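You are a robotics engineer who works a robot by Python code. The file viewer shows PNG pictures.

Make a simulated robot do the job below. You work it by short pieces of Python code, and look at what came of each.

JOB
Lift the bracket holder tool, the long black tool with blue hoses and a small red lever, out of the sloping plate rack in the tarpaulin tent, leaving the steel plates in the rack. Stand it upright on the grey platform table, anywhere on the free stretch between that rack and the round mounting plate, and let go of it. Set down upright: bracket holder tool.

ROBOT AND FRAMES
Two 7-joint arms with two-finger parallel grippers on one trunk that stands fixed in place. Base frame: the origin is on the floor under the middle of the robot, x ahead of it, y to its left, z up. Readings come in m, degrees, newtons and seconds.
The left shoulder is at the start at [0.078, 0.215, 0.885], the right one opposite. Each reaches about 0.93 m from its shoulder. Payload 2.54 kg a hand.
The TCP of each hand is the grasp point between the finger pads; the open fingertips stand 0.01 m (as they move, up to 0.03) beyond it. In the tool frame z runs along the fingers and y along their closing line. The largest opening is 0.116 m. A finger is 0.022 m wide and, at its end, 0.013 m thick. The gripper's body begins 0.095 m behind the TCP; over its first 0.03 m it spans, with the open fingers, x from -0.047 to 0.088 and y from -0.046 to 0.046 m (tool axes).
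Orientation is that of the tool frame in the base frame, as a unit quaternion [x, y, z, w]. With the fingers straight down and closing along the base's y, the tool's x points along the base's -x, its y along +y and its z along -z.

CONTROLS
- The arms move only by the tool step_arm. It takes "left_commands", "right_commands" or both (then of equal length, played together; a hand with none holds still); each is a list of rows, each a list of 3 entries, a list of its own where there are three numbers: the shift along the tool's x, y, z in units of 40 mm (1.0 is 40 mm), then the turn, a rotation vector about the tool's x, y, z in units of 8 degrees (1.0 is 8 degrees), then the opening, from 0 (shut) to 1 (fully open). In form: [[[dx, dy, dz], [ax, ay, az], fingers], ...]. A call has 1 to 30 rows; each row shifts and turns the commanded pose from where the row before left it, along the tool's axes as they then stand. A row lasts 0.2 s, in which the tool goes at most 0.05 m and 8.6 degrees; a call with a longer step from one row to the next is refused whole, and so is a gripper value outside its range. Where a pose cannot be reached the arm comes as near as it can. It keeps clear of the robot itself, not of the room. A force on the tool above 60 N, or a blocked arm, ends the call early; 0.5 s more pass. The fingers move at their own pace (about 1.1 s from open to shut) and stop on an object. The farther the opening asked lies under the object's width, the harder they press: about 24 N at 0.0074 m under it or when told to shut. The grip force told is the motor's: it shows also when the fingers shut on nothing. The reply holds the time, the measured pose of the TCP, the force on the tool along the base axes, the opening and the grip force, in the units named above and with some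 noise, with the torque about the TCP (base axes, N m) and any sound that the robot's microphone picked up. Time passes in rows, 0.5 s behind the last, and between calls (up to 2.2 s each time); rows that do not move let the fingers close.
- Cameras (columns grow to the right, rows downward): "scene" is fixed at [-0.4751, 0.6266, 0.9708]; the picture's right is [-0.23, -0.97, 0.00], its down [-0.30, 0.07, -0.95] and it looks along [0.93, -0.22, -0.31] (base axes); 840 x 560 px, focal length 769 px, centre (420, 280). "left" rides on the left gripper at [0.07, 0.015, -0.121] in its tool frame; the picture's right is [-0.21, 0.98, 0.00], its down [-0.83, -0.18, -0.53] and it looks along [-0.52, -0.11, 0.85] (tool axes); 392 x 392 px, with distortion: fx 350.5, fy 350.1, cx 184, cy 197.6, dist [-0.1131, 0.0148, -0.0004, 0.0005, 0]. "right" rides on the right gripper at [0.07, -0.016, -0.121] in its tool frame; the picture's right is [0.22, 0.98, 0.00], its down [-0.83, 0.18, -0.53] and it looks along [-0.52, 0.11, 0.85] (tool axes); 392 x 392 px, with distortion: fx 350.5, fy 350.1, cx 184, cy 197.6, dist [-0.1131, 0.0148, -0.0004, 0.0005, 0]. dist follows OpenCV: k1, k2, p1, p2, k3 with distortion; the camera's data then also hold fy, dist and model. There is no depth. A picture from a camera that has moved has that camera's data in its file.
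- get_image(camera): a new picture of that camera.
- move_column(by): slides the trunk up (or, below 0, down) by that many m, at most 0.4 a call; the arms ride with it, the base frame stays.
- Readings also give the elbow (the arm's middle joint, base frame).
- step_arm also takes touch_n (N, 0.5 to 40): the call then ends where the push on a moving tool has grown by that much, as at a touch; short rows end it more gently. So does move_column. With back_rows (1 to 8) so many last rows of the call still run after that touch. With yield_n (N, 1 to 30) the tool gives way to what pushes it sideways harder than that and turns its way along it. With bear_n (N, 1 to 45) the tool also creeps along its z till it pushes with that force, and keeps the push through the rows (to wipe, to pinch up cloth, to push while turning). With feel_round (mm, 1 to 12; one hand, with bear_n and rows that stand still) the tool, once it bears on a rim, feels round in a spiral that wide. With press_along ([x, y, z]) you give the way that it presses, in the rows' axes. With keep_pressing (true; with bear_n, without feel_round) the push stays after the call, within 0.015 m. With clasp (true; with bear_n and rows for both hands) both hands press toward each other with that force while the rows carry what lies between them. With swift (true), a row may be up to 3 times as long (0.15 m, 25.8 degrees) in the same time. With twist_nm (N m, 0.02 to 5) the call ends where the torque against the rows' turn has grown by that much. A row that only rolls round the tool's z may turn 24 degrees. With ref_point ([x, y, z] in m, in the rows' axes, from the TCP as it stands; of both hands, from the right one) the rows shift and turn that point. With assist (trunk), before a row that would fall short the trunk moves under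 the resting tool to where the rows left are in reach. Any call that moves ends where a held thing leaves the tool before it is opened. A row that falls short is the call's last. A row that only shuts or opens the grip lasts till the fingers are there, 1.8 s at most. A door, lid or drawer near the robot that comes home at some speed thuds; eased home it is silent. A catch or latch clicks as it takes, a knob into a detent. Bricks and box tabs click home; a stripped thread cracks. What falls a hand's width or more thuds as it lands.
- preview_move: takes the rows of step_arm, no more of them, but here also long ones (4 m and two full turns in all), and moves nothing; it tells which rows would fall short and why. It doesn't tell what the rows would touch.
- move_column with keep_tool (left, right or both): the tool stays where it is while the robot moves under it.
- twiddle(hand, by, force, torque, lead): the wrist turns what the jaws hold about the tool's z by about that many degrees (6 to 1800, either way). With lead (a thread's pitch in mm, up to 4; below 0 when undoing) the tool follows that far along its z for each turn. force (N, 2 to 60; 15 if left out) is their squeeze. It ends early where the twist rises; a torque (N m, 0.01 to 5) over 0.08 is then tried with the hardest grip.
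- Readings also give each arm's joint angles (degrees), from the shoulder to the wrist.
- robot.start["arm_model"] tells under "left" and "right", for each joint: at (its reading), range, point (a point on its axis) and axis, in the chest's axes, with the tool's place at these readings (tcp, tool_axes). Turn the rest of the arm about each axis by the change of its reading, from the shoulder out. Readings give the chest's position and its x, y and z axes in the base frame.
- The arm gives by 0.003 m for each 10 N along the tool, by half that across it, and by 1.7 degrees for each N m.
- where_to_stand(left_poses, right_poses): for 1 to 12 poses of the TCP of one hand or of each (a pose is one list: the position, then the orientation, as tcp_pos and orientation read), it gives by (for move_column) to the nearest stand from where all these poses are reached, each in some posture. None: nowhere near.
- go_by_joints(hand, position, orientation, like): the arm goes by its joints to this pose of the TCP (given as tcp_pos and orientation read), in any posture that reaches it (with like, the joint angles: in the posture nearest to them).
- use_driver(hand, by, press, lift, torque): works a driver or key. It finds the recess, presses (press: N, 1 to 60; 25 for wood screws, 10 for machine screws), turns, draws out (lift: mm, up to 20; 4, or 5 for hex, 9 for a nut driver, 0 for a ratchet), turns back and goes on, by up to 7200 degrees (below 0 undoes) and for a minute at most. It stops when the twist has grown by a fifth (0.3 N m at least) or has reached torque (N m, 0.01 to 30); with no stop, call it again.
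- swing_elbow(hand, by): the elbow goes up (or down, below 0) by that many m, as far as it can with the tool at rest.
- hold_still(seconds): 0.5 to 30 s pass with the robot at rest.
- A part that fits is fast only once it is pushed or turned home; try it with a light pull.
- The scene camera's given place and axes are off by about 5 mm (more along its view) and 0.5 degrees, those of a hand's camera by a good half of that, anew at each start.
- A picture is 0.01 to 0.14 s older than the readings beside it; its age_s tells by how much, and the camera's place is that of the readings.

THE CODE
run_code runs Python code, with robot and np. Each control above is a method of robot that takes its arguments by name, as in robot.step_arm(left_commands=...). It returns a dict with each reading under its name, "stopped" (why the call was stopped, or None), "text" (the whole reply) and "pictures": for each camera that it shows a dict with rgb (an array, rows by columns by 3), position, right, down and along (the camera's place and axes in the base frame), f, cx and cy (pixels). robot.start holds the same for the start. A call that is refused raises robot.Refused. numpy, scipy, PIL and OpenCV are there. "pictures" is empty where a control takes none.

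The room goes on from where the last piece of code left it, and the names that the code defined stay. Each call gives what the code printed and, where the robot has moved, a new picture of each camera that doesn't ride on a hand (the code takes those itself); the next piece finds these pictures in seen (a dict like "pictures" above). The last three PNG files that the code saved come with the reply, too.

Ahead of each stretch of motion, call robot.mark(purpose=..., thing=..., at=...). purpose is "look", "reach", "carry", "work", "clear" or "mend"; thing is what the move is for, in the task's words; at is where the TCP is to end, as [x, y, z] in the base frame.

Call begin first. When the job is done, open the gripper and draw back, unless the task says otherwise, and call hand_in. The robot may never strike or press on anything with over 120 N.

Request:
begin()

```text
The code runs in /workdir/runs/start0.
time: 0.0
left_tcp_pos: [0.3357, 0.4435, 0.7744]
left_orientation: [0.0, 1.0, 0.0, 0.0]
left_wrist_force: [0.3, 0.2, -0.3]
left_wrist_torque: [-0.04, 0.04, 0.04]
left_grip_width: 0.1157
left_grip_force: 0.1
left_joint angles: [37.8, 114.7, -28.2, 122.8, 112.8, -89.5, 19.1]
left_elbow: [0.0054, 0.5382, 1.0039]
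right_tcp_pos: [0.5438, 0.0196, 0.6921]
right_orientation: [0.0, 1.0, 0.0, 0.0]
right_wrist_force: [-0.7, 0.2, 0.2]
right_wrist_torque: [0.03, 0.02, -0.01]
right_grip_width: 0.116
right_grip_force: 0.0
right_joint angles: [108.7, 14.8, -107.5, 88.4, -71.2, 78.5, -111.1]
right_elbow: [0.4052, -0.2876, 0.9881]
trunk travel left (down, up): [-0.122, 0.167]
chest position: [0.0478, -0.0003, 0.8848]
chest axes: [[1.0, 0.0004, 0.0], [-0.0004, 1.0, 0.0], [0.0, 0.0, 1.0]]
at 0 s; pictures: scene
```

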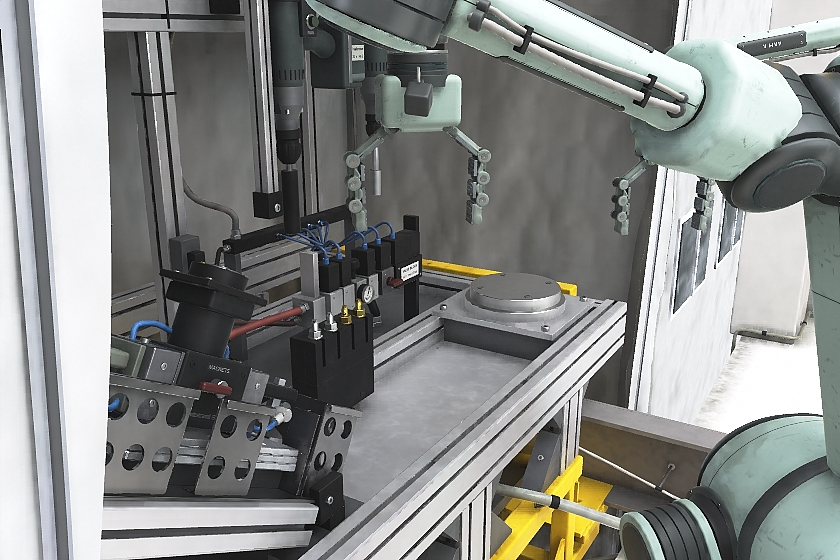

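```python
from PIL import Image
import json
print(robot.start.keys())
print(robot.start['arm_model'])
for c in ['scene','left','right']:
    r=robot.get_image(camera=c)
    p=r['pictures'][c]
    print(c,{k:v for k,v in p.items() if k!='rgb'})
    im=Image.fromarray(p['rgb'])
    if c=='scene':
        S0=p
        im=im.resize((1680,1120),Image.LANCZOS)
    else:
        im=im.resize((980,980),Image.LANCZOS)
        globals()['P0'+c]=p
    im.save(c+'0.png')
```

```text
dict_keys(['stopped', 'text', 'time', 'left_tcp_pos', 'left_orientation', 'left_wrist_force', 'left_wrist_torque', 'left_grip_width', 'left_grip_force', 'left_joint angles', 'left_elbow', 'right_tcp_pos', 'right_orientation', 'right_wrist_force', 'right_wrist_torque', 'right_grip_width', 'right_grip_force', 'right_joint angles', 'right_elbow', 'trunk travel left (down, up)', 'chest position', 'chest axes', 'pictures', 'arm_model'])
{'left': {'at': [37.85, 114.67, -28.16, 122.81, 112.76, -89.51, 19.08], 'range': [[-66.0, 170.0], [-23.0, 147.0], [-147.0, 147.0], [2.0, 144.0], [-164.0, 164.0], [-115.0, 115.0], [-172.0, 172.0]], 'point': [[0.03, 0.1506, 0.0], [0.03, 0.215, 0.0], [0.0031, 0.3104, 0.0346], [-0.0405, 0.537, 0.1194], [0.0685, 0.5188, 0.1262], [0.287, 0.4433, 0.1242], [0.2869, 0.4433, 0.0692]], 'axis': [[0.0, -1.0, 0.0], [0.7896, 0.0, 0.6136], [0.2561, -0.9087, -0.3296], [0.1189, 0.368, -0.9222], [-0.9451, 0.3268, 0.0086], [-0.3268, -0.9451, 0.0001], [0.0001, 0.0001, 1.0]], 'slides': [False, False, False, False, False, False, False], 'tcp': [0.2869, 0.4433, -0.1108], 'tool_axes': [[-1.0, -0.0001, 0.0001], [-0.0001, 1.0, -0.0001], [-0.0001, -0.0001, -1.0]]}, 'right': {'at': [108.66, 14.75, -107.53, 88.39, -71.24, 78.52, -111.06], 'range': [[-66.0, 170.0], [-23.0, 147.0], [-147.0, 147.0], [2.0, 144.0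], [-164.0, 164.0], [-115.0, 115.0], [-172.0, 172.0]], 'point': [[0.03, -0.1506, 0.0], [0.03, -0.215, 0.0], [0.1262, -0.2417, 0.0325], [0.3572, -0.2857, 0.1042], [0.4136, -0.1918, 0.0888], [0.495, 0.0197, 0.0428], [0.495, 0.0197, -0.0122]], 'axis': [[0.0, -1.0, 0.0], [0.32, 0.0, -0.9474], [0.9162, -0.2546, 0.3095], [-0.2325, 0.2914, 0.9279], [0.3521, 0.9146, -0.199], [-0.9332, 0.3592, -0.0001], [0.0001, 0.0, -1.0]], 'slides': [False, False, False, False, False, False, False], 'tcp': [0.4951, 0.0197, -0.1922], 'tool_axes': [[-1.0, -0.0001, -0.0001], [-0.0001, 1.0, 0.0], [0.0001, 0.0, -1.0]]}}
scene {'position': array([-0.4751,  0.6266,  0.9708]), 'right': array([-0.2262, -0.9741,  0.    ]), 'down': array([-0.3   ,  0.0697, -0.9514]), 'along': array([ 0.9267, -0.2152, -0.308 ]), 'f': 769.3, 'cx': 420.0, 'cy': 280.0, 'age_s': 0.042}
left {'position': array([0.2653, 0.458 , 0.8959]), 'right': array([2.158e-01, 9.765e-01, 9.000e-04]), 'down': array([ 0.8248, -0.1827,  0.5352]), 'along': array([ 0.5228, -0.1147, -0.8448]), 'f': 350.5, 'cx': 184.0, 'cy': 197.6, 'fy': 350.1, 'dist': array([-0.1131,  0.0148, -0.0004,  0.0005,  0.    ]), 'model': 'radial', 'age_s': 0.037}
right {'position': array([0.4731, 0.0032, 0.8138]), 'right': array([-2.152e-01,  9.766e-01,  2.000e-04]), 'down': array([0.8258, 0.1819, 0.5338]), 'along': array([ 0.5213,  0.1151, -0.8456]), 'f': 350.5, 'cx': 184.0, 'cy': 197.6, 'fy': 350.1, 'dist': array([-0.1131,  0.0148, -0.0004,  0.0005,  0.    ]), 'model': 'radial', 'age_s': 0.047}
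at 0 s; pictures: scene0.png, left0.png, right0.png
```

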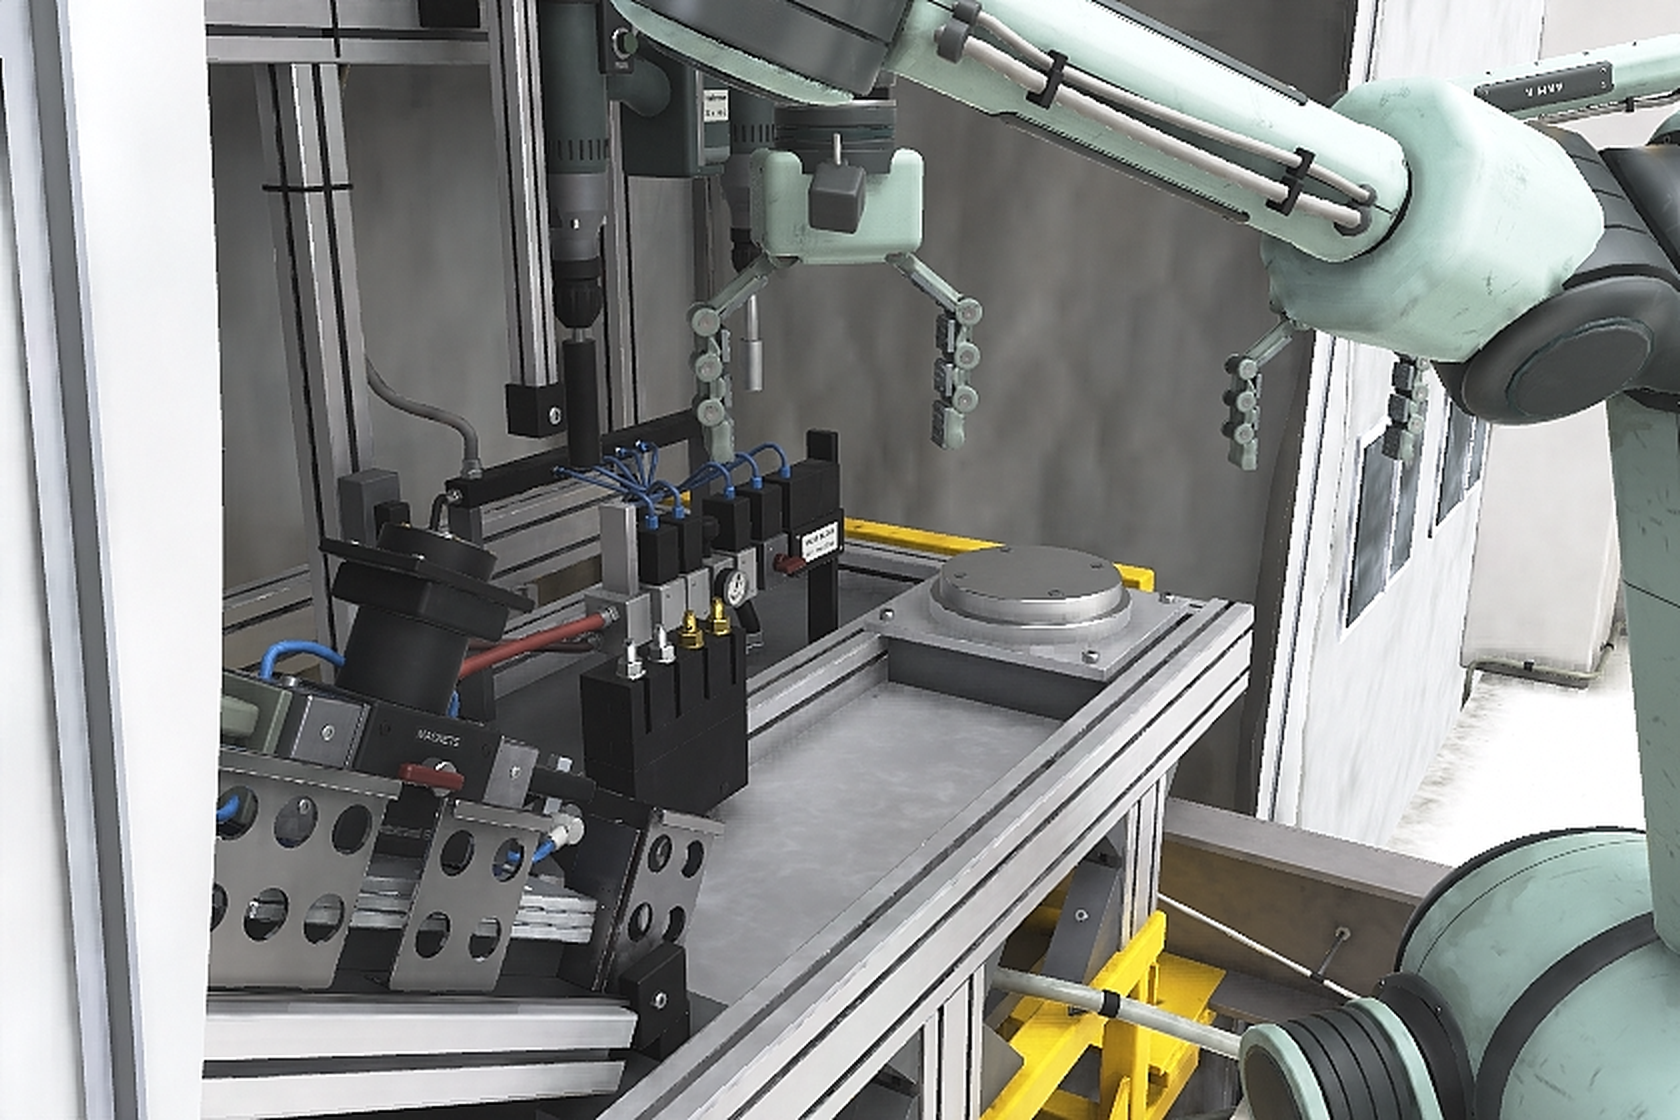

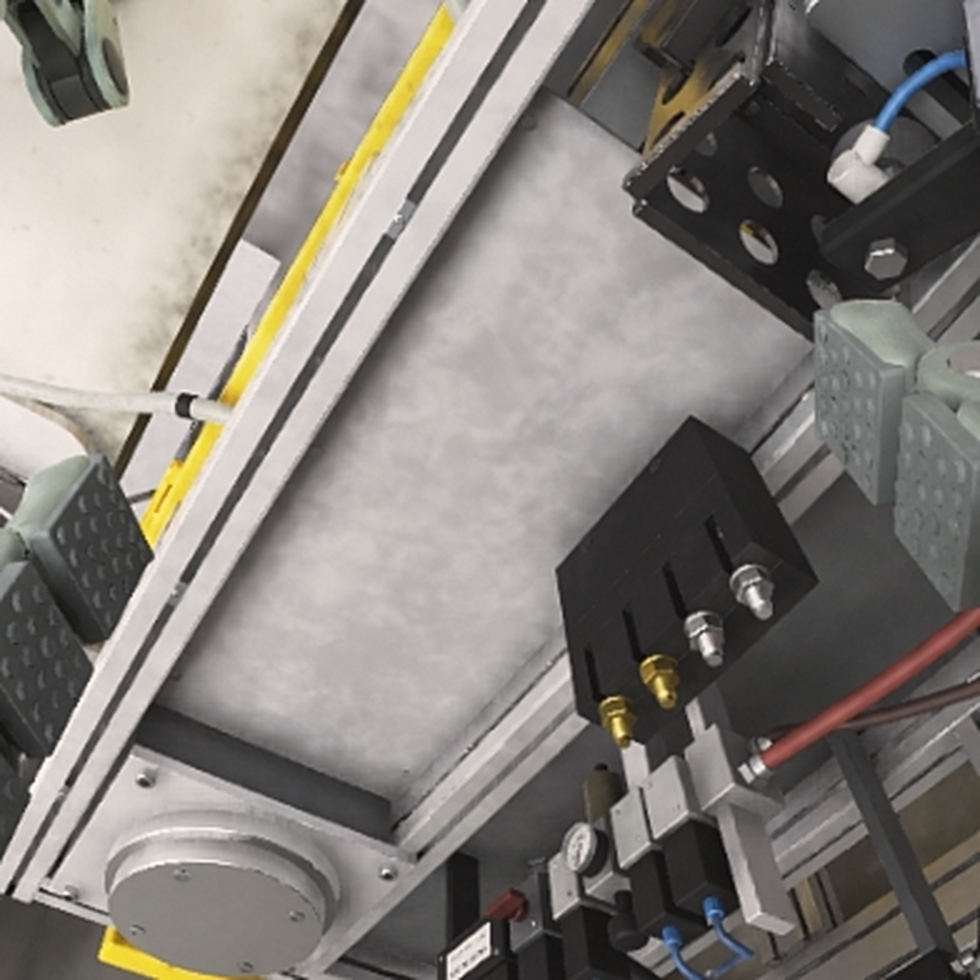

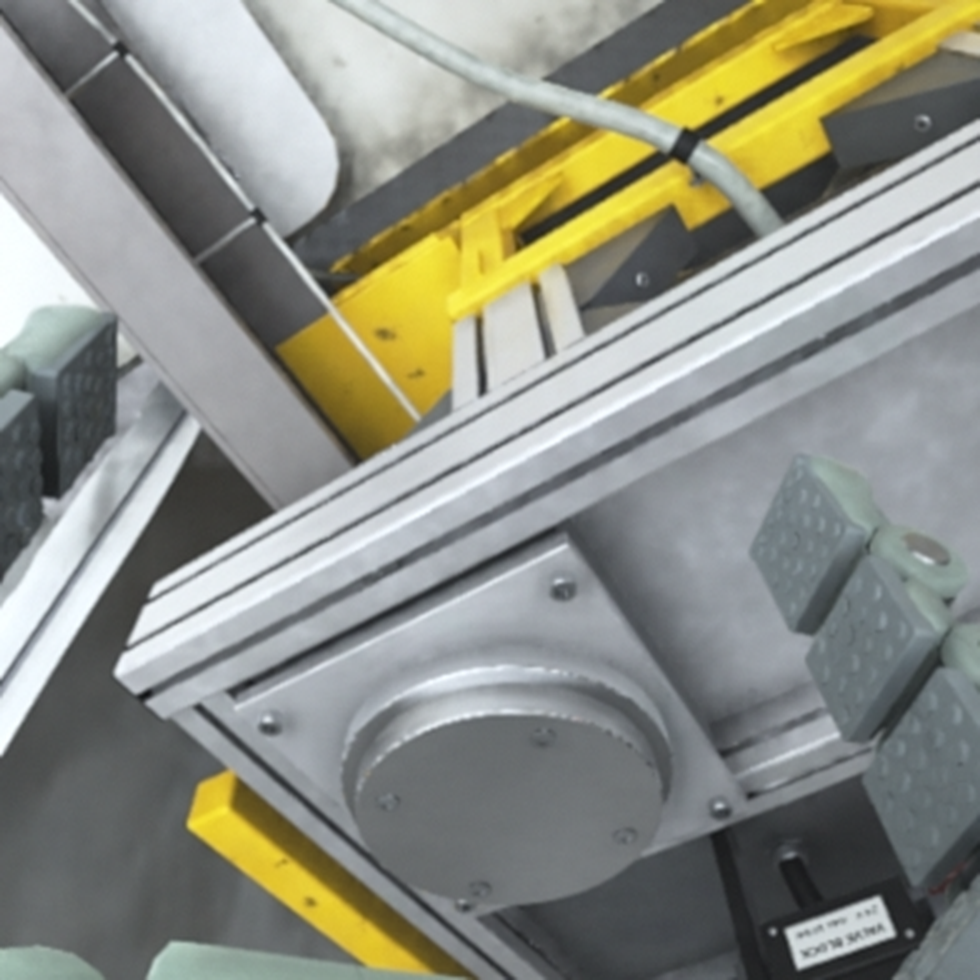

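```python
import cv2
from scipy.spatial.transform import Rotation as Rot
def crop(p,box,scale,name,grid=None,gamma=1.0):
    x0,y0,x1,y1=box
    a=p['rgb'][y0:y1,x0:x1].astype(float)/255
    a=(a**gamma*255).astype(np.uint8)
    im=cv2.resize(a,None,fx=scale,fy=scale,interpolation=cv2.INTER_CUBIC)
    if grid:
        for x in range((x0//grid+1)*grid,x1,grid):
            X=int((x-x0+0.5)*scale); cv2.line(im,(X,0),(X,12),(255,255,0),1); cv2.putText(im,str(x),(X+2,22),0,0.45,(255,255,0),1)
        for y in range((y0//grid+1)*grid,y1,grid):
            Y=int((y-y0+0.5)*scale); cv2.line(im,(0,Y),(12,Y),(255,255,0),1); cv2.putText(im,str(y),(14,Y+4),0,0.45,(255,255,0),1)
    Image.fromarray(im).save(name)
def ray(p,u,v):
    if 'dist' in p:
        K=np.array([[p['f'],0,p['cx']],[0,p['fy'],p['cy']],[0,0,1]])
        x,y=cv2.undistortPoints(np.array([[[u,v]]],float),K,np.array(p['dist']))[0,0]
    else:
        x=(u-p['cx'])/p['f']; y=(v-p['cy'])/p['f']
    d=np.array(p['along'])+x*np.array(p['right'])+y*np.array(p['down'])
    return np.array(p['position']),d/np.linalg.norm(d)
def proj(p,X):
    d=np.array(X)-p['position']
    c=np.array([d@p['right'],d@p['down'],d@p['along']])
    if 'dist' in p:
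        K=np.array([[p['f'],0,p['cx']],[0,p['fy'],p['cy']],[0,0,1]])
        return cv2.projectPoints(c.reshape(1,1,3),np.zeros(3),np.zeros(3),K,np.array(p['dist']))[0].ravel()
    return np.array([p['cx']+p['f']*c[0]/c[2],p['cy']+p['f']*c[1]/c[2]])
def tri(*obs):
    A=np.zeros((3,3));b=np.zeros(3);rs=[]
    for p,u,v in obs:
        o,d=ray(p,u,v);M=np.eye(3)-np.outer(d,d);A+=M;b+=M@o;rs.append((o,M))
    X=np.linalg.solve(A,b)
    return X.round(4),[round(float(np.linalg.norm(M@(X-o))),4) for o,M in rs]
def atz(p,u,v,z):
    o,d=ray(p,u,v);return (o+d*(z-o[2])/d[2]).round(4)
# average multiple frames for denoise
def avg(c,n=6):
    ps=[robot.get_image(camera=c)['pictures'][c] for i in range(n)]
    p=dict(ps[-1]);p['rgb']=np.mean([q['rgb'].astype(float) for q in ps],0).round().astype(np.uint8);return p
crop(S0,(90,230,400,560),4,'a.png',20,0.7)
crop(P0left,(220,0,392,160),6,'b.png',20,0.7)
crop(S0,(270,200,640,440),4,'c.png',20,0.9)
```

```text
at 0 s; pictures: a.png, b.png, c.png
```

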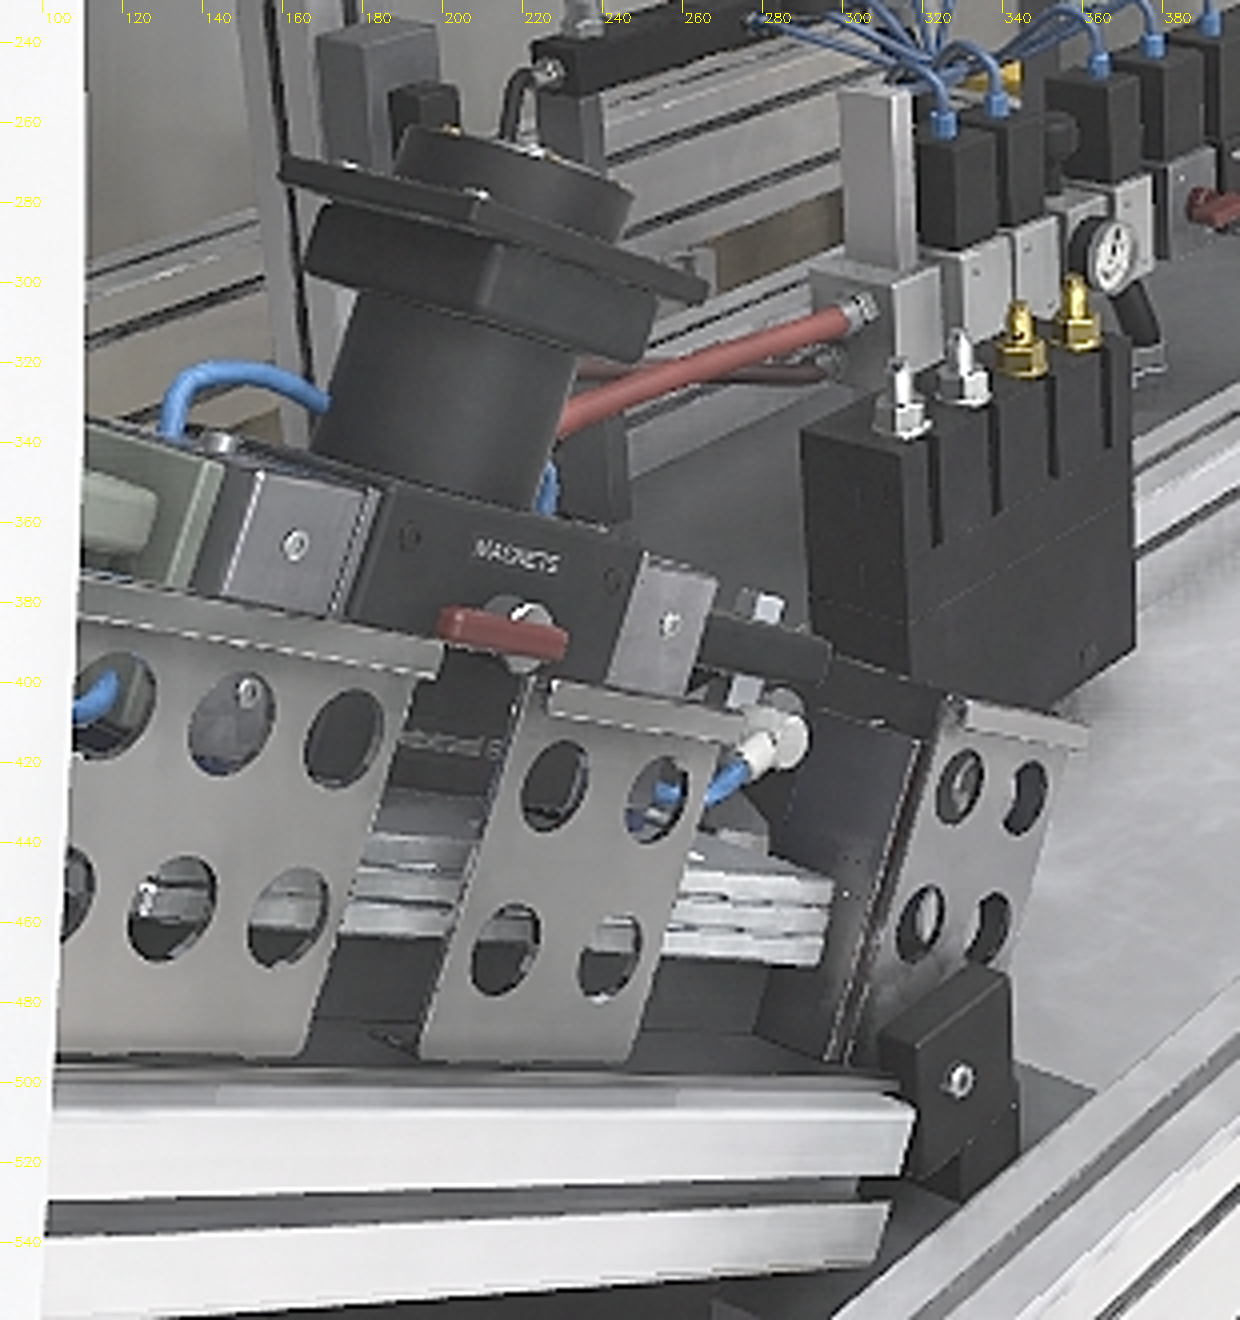

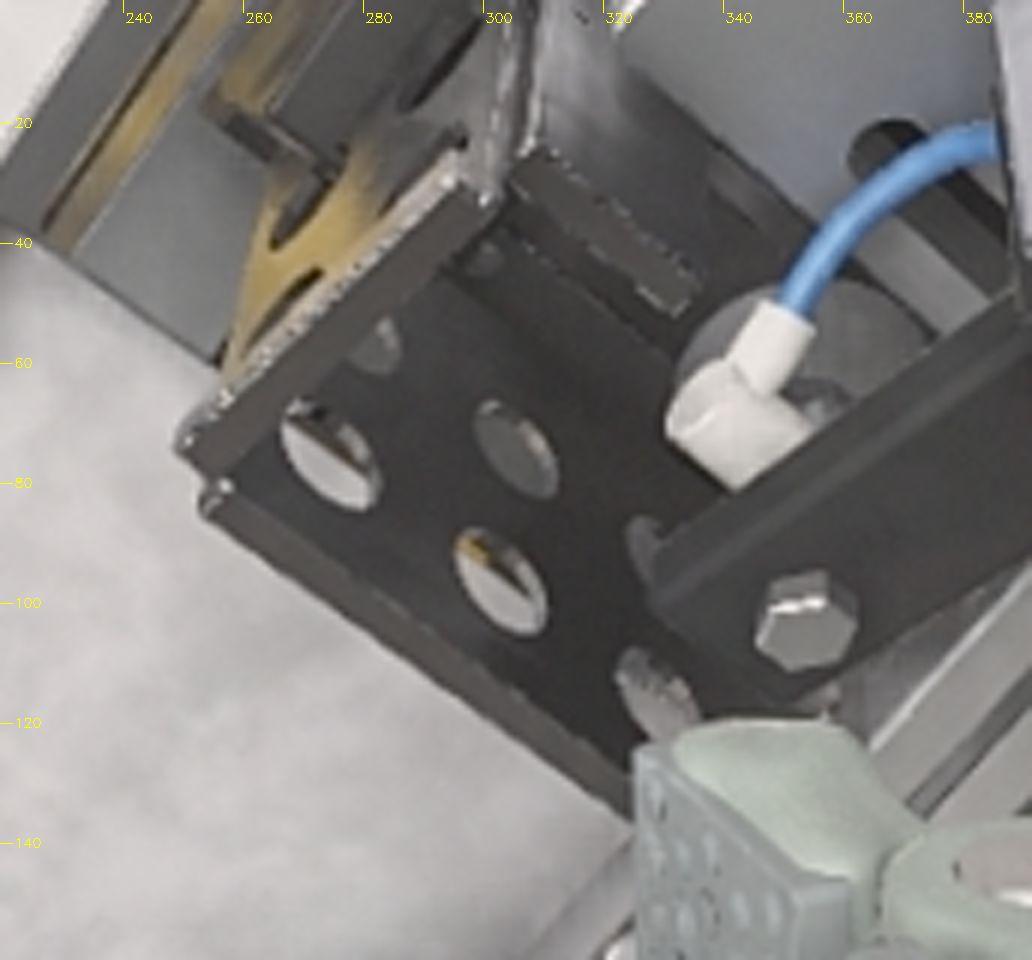

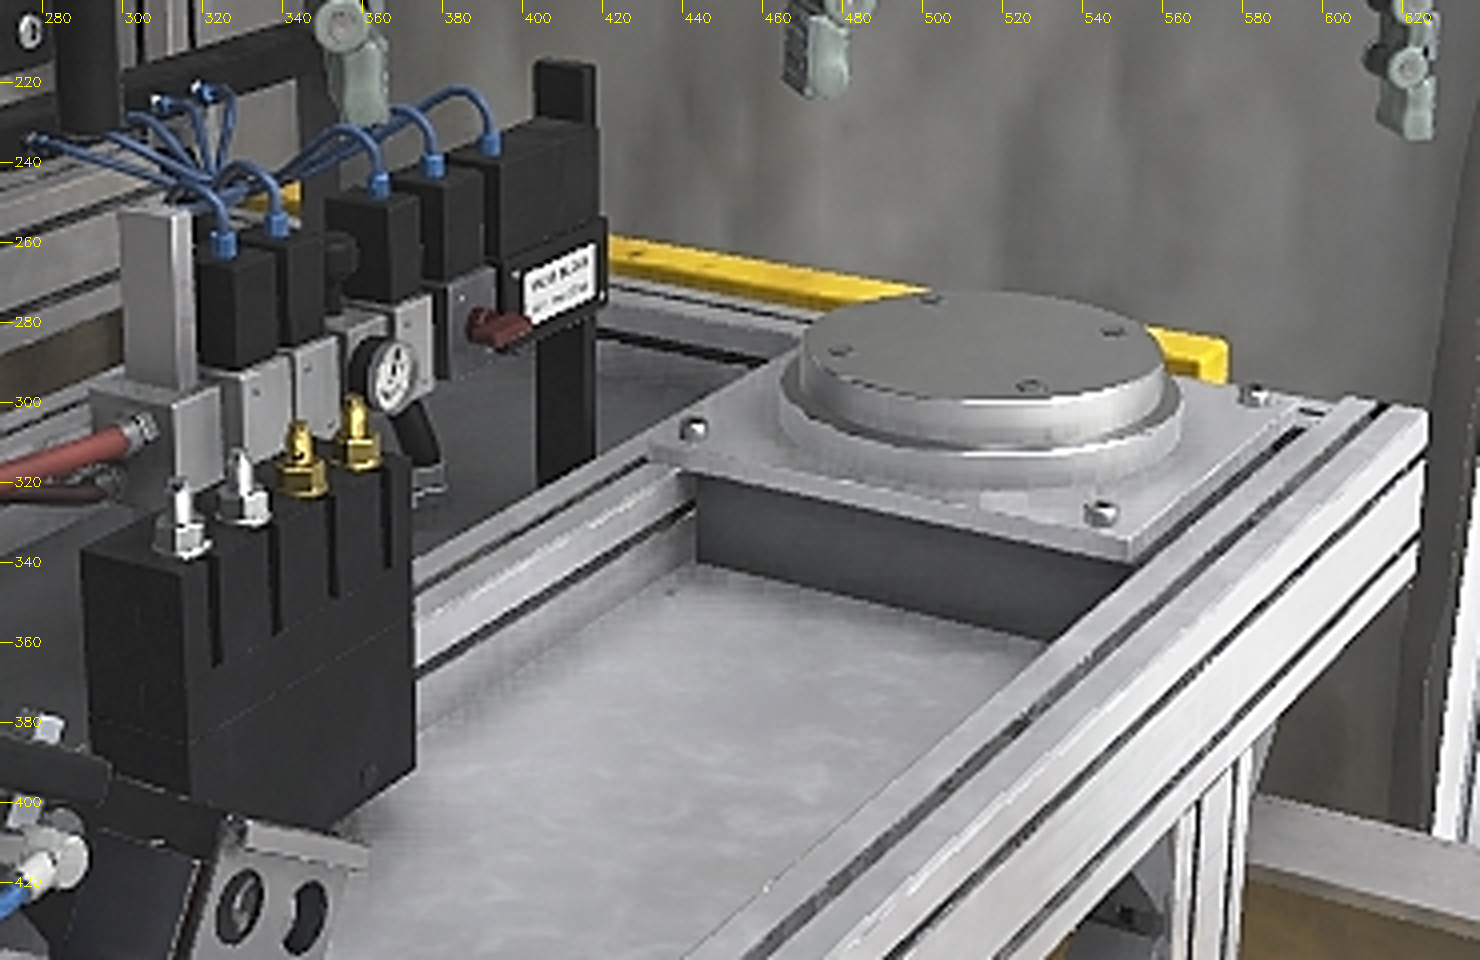

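```python
L=P0left;R=P0right;S=S0
def q(x,y): return ((x+0.5)/2.5-0.5,(y+0.5)/2.5-0.5)
print('gold1',tri((L,*q(625,743)),(S,358,298.5)))
print('gold2',tri((L,*q(667,704)),(S,344.3,304.5)))
print('silver3',tri((L,*q(714,661)),(S,329,311.5)))
print('silver4',tri((L,*q(765,614)),(S,314.5,318.5)))
print('boltA',tri((L,*q(145,778)),(S,545,327),(R,*q(563,589))))
print('boltB',tri((L,*q(388,873)),(S,443,306),(R,*q(720,808))))
print('boltC',tri((L,*q(70,893)),(S,583.5,297.5),(R,*q(269,722))))
print('floor corner',tri((L,*q(390,800)),(S,443.7,340)))
print('floor screw',tri((L,*q(407,771)),(S,437.3,347.5)))
print('tool bolt',tri((L,353.5,103.5),(S,281,378)))
print('fitting',tri((L,338,72),(S,285,412)))
print('block corner low far',tri((L,*q(557,572)),(S,373.3,391.5)))
print('block top far',tri((L,*q(578,714)),(S,372,314)))
print('block top near back',tri((L,*q(818,579)),(S,290,337)))
print('rack corner',tri((L,250,53),(S,361,411)))
print('rack corner2',tri((L,295,27),(S,329,404)))
```

```text
gold1 (array([0.6318, 0.4668, 0.58  ]), [0.0005, 0.0005])
gold2 (array([0.6067, 0.4911, 0.5809]), [0.0006, 0.0006])
silver3 (array([0.5827, 0.5167, 0.5804]), [0.0008, 0.0008])
silver4 (array([0.5559, 0.5412, 0.5819]), [0.0001, 0.0001])
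boltA (array([0.7305, 0.1132, 0.465 ]), [0.003, 0.0027, 0.0014])
boltB (array([0.8844, 0.2622, 0.4625]), [0.0026, 0.0027, 0.0005])
boltC (array([ 0.8625, -0.0223,  0.465 ]), [0.0022, 0.0032, 0.0011])
floor corner (array([0.8737, 0.2629, 0.3958]), [0.0028, 0.0028])
floor screw (array([0.8383, 0.2862, 0.3965]), [0.0015, 0.0015])
tool bolt (array([0.3978, 0.5983, 0.5678]), [0.0002, 0.0002])
fitting (array([0.3745, 0.5966, 0.5332]), [0.0, 0.0])
block corner low far (array([0.6372, 0.4448, 0.4176]), [0.0008, 0.0008])
block top far (array([0.6347, 0.4447, 0.5517]), [0.0008, 0.0008])
block top near back (array([0.5658, 0.5764, 0.5529]), [0.0, 0.0])
rack corner (array([0.3366, 0.5086, 0.5432]), [0.001, 0.001])
rack corner2 (array([0.3176, 0.5477, 0.5662]), [0.0012, 0.0012])
at 0 s; pictures: none, as the robot has not moved
```

```python
th=np.radians(-45.6)
U=np.array([np.cos(th),np.sin(th),0]);V=np.array([-np.sin(th),np.cos(th),0]);Z=np.array([0,0,1.])
T=np.stack([U,V,Z])
def uv(X): return (T@np.array(X)).round(4)
def xyz(a): return T.T@np.array(a)
def atu(p,x,y,u):
    o,d=ray(p,x,y);return o+d*(u-o@U)/(d@U)
for n,X in dict(A=[0.7305, 0.1132, 0.465 ],B=[0.8844, 0.2622, 0.4625],C=[ 0.8625, -0.0223,  0.465 ],fc=[0.8737, 0.2629, 0.3958],bolt=[0.3978, 0.5983, 0.5678],fit=[0.3745, 0.5966, 0.5332],blk=[0.6372, 0.4448, 0.4176],blk2=[0.5658, 0.5764, 0.5529],rc=[0.3366, 0.5086, 0.5432],rc2=[0.3176, 0.5477, 0.5662],tcp=[0.3357, 0.4435, 0.7744],sh=[0.078,0.215,0.885],cam=S['position'],el=[0.0054, 0.5382, 1.0039]).items(): print(n,uv(X))
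for u in (-0.14,-0.16,-0.18):
    print(u)
    for n,(x,y) in dict(top=(220,268),neckTop=(206,311),neckBot=(195,349),neckL=(173,322),neckR=(228.5,338),flL=(159,272),flR=(266,303),hose=(145,322)).items():
        X=atu(S,x,y,u);print('  ',n,uv(X),X.round(3))
# top views
def top(p,z,name,u0=-0.35,u1=0.75,v0=0.45,v1=1.05,s=1200):
    us=np.arange(u0,u1,1/s);vs=np.arange(v1,v0,-1/s)
    UU,VV=np.meshgrid(us,vs)
    X=UU[...,None]*U+VV[...,None]*V+z*Z-p['position']
    c=np.stack([X@p['right'],X@p['down'],X@p['along']],-1)
    x=c[...,0]/c[...,2];y=c[...,1]/c[...,2]
    if 'dist' in p:
        k=p['dist'];r2=x*x+y*y;f=1+k[0]*r2+k[1]*r2*r2;x=x*f;y=y*f
    im=cv2.remap(p['rgb'],(p['cx']+p['f']*x).astype('f4'),(p['cy']+p.get('fy',p['f'])*y).astype('f4'),cv2.INTER_CUBIC)
    for u in np.arange(-0.3,u1,0.1):
        X=int((u-u0)*s);cv2.line(im,(X,0),(X,im.shape[0]),(0,255,255),1);cv2.putText(im,'%.1f'%u,(X+2,14),0,0.5,(255,0,0),1)
    for v in np.arange(0.5,v1,0.1):
        Y=int((v1-v)*s);cv2.line(im,(0,Y),(im.shape[1],Y),(0,255,255),1);cv2.putText(im,'%.1f'%v,(2,Y-2),0,0.5,(255,0,0),1)
    Image.fromarray(im).save(name)
top(L,0.396,'a.png');top(S,0.396,'b.png')
```

```text
A [0.4302 0.6011 0.465 ]
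B [0.4314 0.8153 0.4625]
C [0.6194 0.6006 0.465 ]
fc [0.4235 0.8082 0.3958]
bolt [-0.1491  0.7028  0.5678]
fit [-0.1642  0.685   0.5332]
blk [0.128  0.7665 0.4176]
blk2 [-0.016   0.8075  0.5529]
rc [-0.1279  0.5963  0.5432]
rc2 [-0.1691  0.6101  0.5662]
tcp [-0.082   0.5501  0.7744]
sh [-0.099   0.2062  0.885 ]
cam [-0.7801  0.099   0.9708]
el [-0.3808  0.3804  1.0039]
-0.14
   top [-0.14    0.8033  0.6892] [0.476 0.662 0.689]
   neckTop [-0.14    0.8361  0.6255] [0.499 0.685 0.626]
   neckBot [-0.14    0.8644  0.5657] [0.52  0.705 0.566]
   neckL [-0.14    0.9033  0.5964] [0.547 0.732 0.596]
   neckR [-0.14    0.7985  0.5961] [0.473 0.659 0.596]
   flL [-0.14    0.921   0.6642] [0.56  0.744 0.664]
   flR [-0.14    0.7285  0.6572] [0.423 0.61  0.657]
   hose [-0.14    0.9627  0.5841] [0.59  0.774 0.584]
-0.16
   top [-0.16    0.7813  0.698 ] [0.446 0.661 0.698]
   neckTop [-0.16    0.813   0.6363] [0.469 0.683 0.636]
   neckBot [-0.16    0.8405  0.5784] [0.489 0.702 0.578]
   neckL [-0.16    0.8782  0.6081] [0.515 0.729 0.608]
   neckR [-0.16    0.7766  0.6078] [0.443 0.658 0.608]
   flL [-0.16    0.8953  0.6738] [0.528 0.741 0.674]
   flR [-0.16    0.7088  0.667 ] [0.394 0.61  0.667]
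   hose [-0.16    0.9357  0.5961] [0.557 0.769 0.596]
-0.18
   top [-0.18    0.7593  0.7068] [0.417 0.66  0.707]
   neckTop [-0.18    0.79    0.6471] [0.439 0.681 0.647]
   neckBot [-0.18    0.8166  0.5911] [0.457 0.7   0.591]
   neckL [-0.18    0.8531  0.6198] [0.484 0.725 0.62 ]
   neckR [-0.18    0.7548  0.6195] [0.413 0.657 0.62 ]
   flL [-0.18    0.8696  0.6834] [0.495 0.737 0.683]
   flR [-0.18    0.6891  0.6768] [0.366 0.611 0.677]
   hose [-0.18    0.9087  0.6082] [0.523 0.764 0.608]
at 0 s; pictures: a.png, b.png
```

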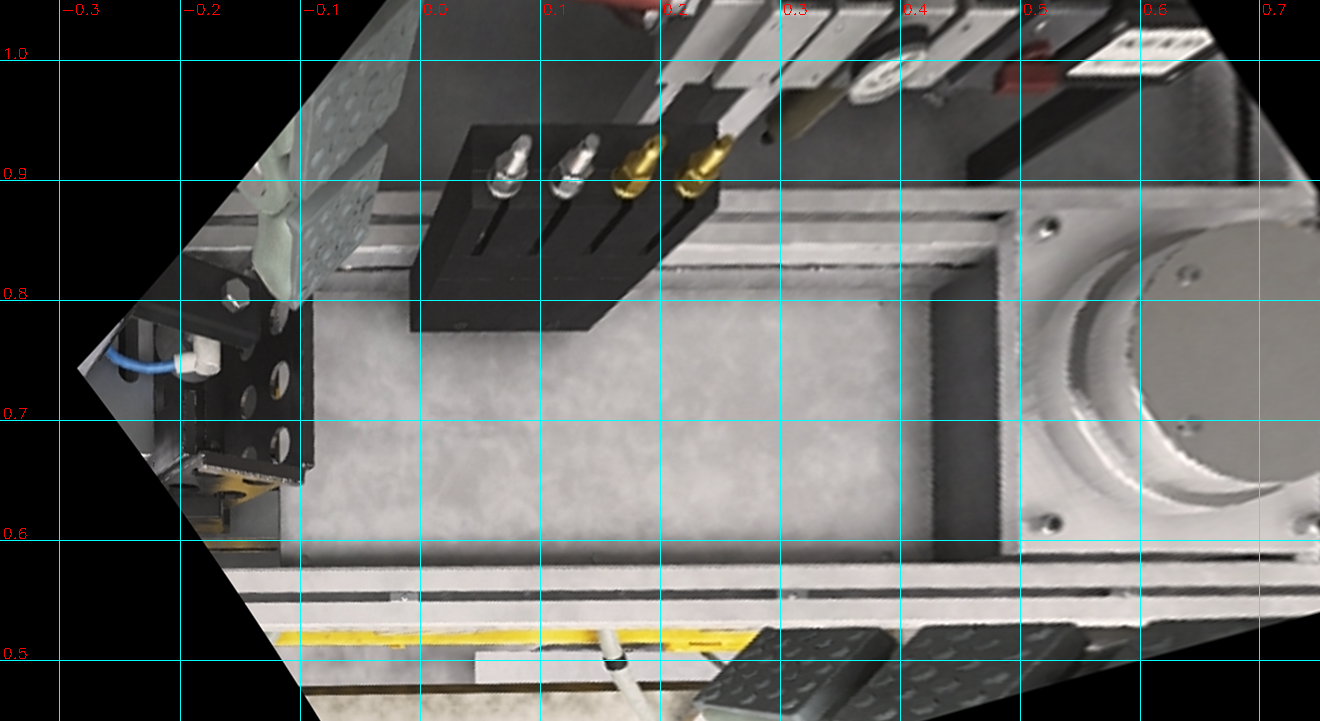

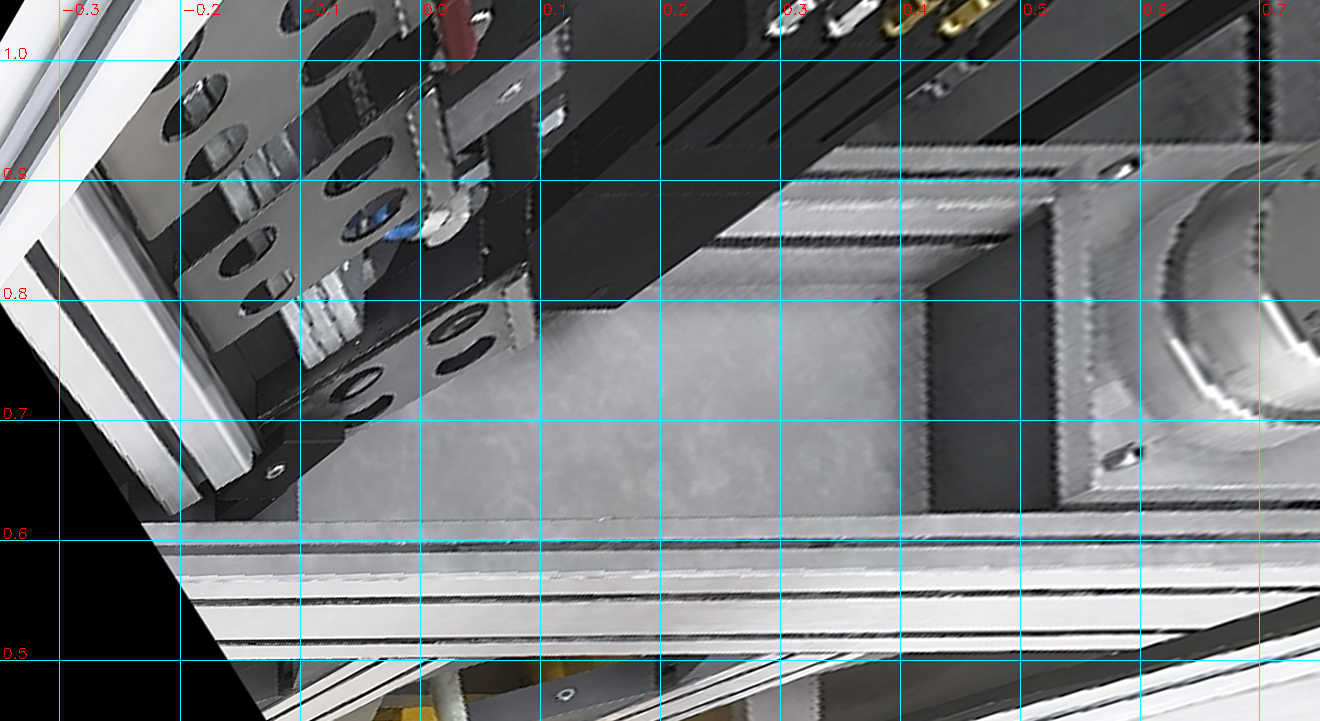

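```python
def atv(p,x,y,v):
    o,d=ray(p,x,y);return o+d*(v-o@V)/(d@V)
for v in (0.66,0.68,0.70):
    print(v)
    for n,(x,y) in dict(top=(220,268),neckTop=(206,311),neckBot=(195,349),neckL=(173,322),neckR=(228.5,338),flL=(159,272),flR=(266,303),hose=(145,322)).items():
        X=atv(S,x,y,v);print('  ',n,uv(X),X.round(3))
def side(p,v,name,u0=-0.6,u1=0.0,z0=0.35,z1=0.85,s=2200,gamma=0.7):
    us=np.arange(u0,u1,1/s);zs=np.arange(z1,z0,-1/s)
    UU,ZZ=np.meshgrid(us,zs)
    X=UU[...,None]*U+v*V+ZZ[...,None]*Z-p['position']
    c=np.stack([X@p['right'],X@p['down'],X@p['along']],-1)
    x=c[...,0]/c[...,2];y=c[...,1]/c[...,2]
    if 'dist' in p:
        k=p['dist'];r2=x*x+y*y;f=1+k[0]*r2+k[1]*r2*r2;x=x*f;y=y*f
    im=cv2.remap(p['rgb'],(p['cx']+p['f']*x).astype('f4'),(p['cy']+p.get('fy',p['f'])*y).astype('f4'),cv2.INTER_CUBIC)
    im=((im/255.)**gamma*255).astype('u1')
    for u in np.arange(-0.6,u1,0.05):
        X=int((u-u0)*s);cv2.line(im,(X,0),(X,im.shape[0]),(0,255,255),1);cv2.putText(im,'%.2f'%u,(X+2,14),0,0.5,(255,0,0),1)
    for z in np.arange(0.3,z1,0.05):
        Y=int((z1-z)*s);cv2.line(im,(0,Y),(im.shape[1],Y),(0,255,255),1);cv2.putText(im,'%.2f'%z,(2,Y-2),0,0.5,(255,0,0),1)
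    Image.fromarray(im).save(name)
side(S,0.61,'a.png');side(S,0.68,'b.png')
crop(S,(0,0,480,300),3,'c.png',20,0.8)
```

```text
0.66
   top [-0.2703  0.66    0.7465] [0.282 0.655 0.747]
   neckTop [-0.2929  0.66    0.708 ] [0.267 0.671 0.708]
   neckBot [-0.3109  0.66    0.6739] [0.254 0.684 0.674]
   neckL [-0.3336  0.66    0.7096] [0.238 0.7   0.71 ]
   neckR [-0.2667  0.66    0.6703] [0.285 0.652 0.67 ]
   flL [-0.3432  0.66    0.7616] [0.231 0.707 0.762]
   flR [-0.2096  0.66    0.6913] [0.325 0.612 0.691]
   hose [-0.3643  0.66    0.7196] [0.217 0.722 0.72 ]
0.68
   top [-0.2521  0.68    0.7385] [0.309 0.656 0.739]
   neckTop [-0.2755  0.68    0.6986] [0.293 0.673 0.699]
   neckBot [-0.2942  0.68    0.6633] [0.28  0.686 0.663]
   neckL [-0.3177  0.68    0.7003] [0.264 0.703 0.7  ]
   neckR [-0.2484  0.68    0.6596] [0.312 0.653 0.66 ]
   flL [-0.3277  0.68    0.7541] [0.257 0.71  0.754]
   flR [-0.1893  0.68    0.6813] [0.353 0.611 0.681]
   hose [-0.3495  0.68    0.7106] [0.241 0.725 0.711]
0.7
   top [-0.2339  0.7     0.7305] [0.336 0.657 0.731]
   neckTop [-0.2582  0.7     0.6893] [0.32  0.674 0.689]
   neckBot [-0.2775  0.7     0.6527] [0.306 0.688 0.653]
   neckL [-0.3018  0.7     0.691 ] [0.289 0.705 0.691]
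   neckR [-0.2301  0.7     0.6489] [0.339 0.654 0.649]
   flL [-0.3121  0.7     0.7466] [0.282 0.713 0.747]
   flR [-0.169   0.7     0.6714] [0.382 0.61  0.671]
   hose [-0.3347  0.7     0.7017] [0.266 0.729 0.702]
at 0 s; pictures: a.png, b.png, c.png
```

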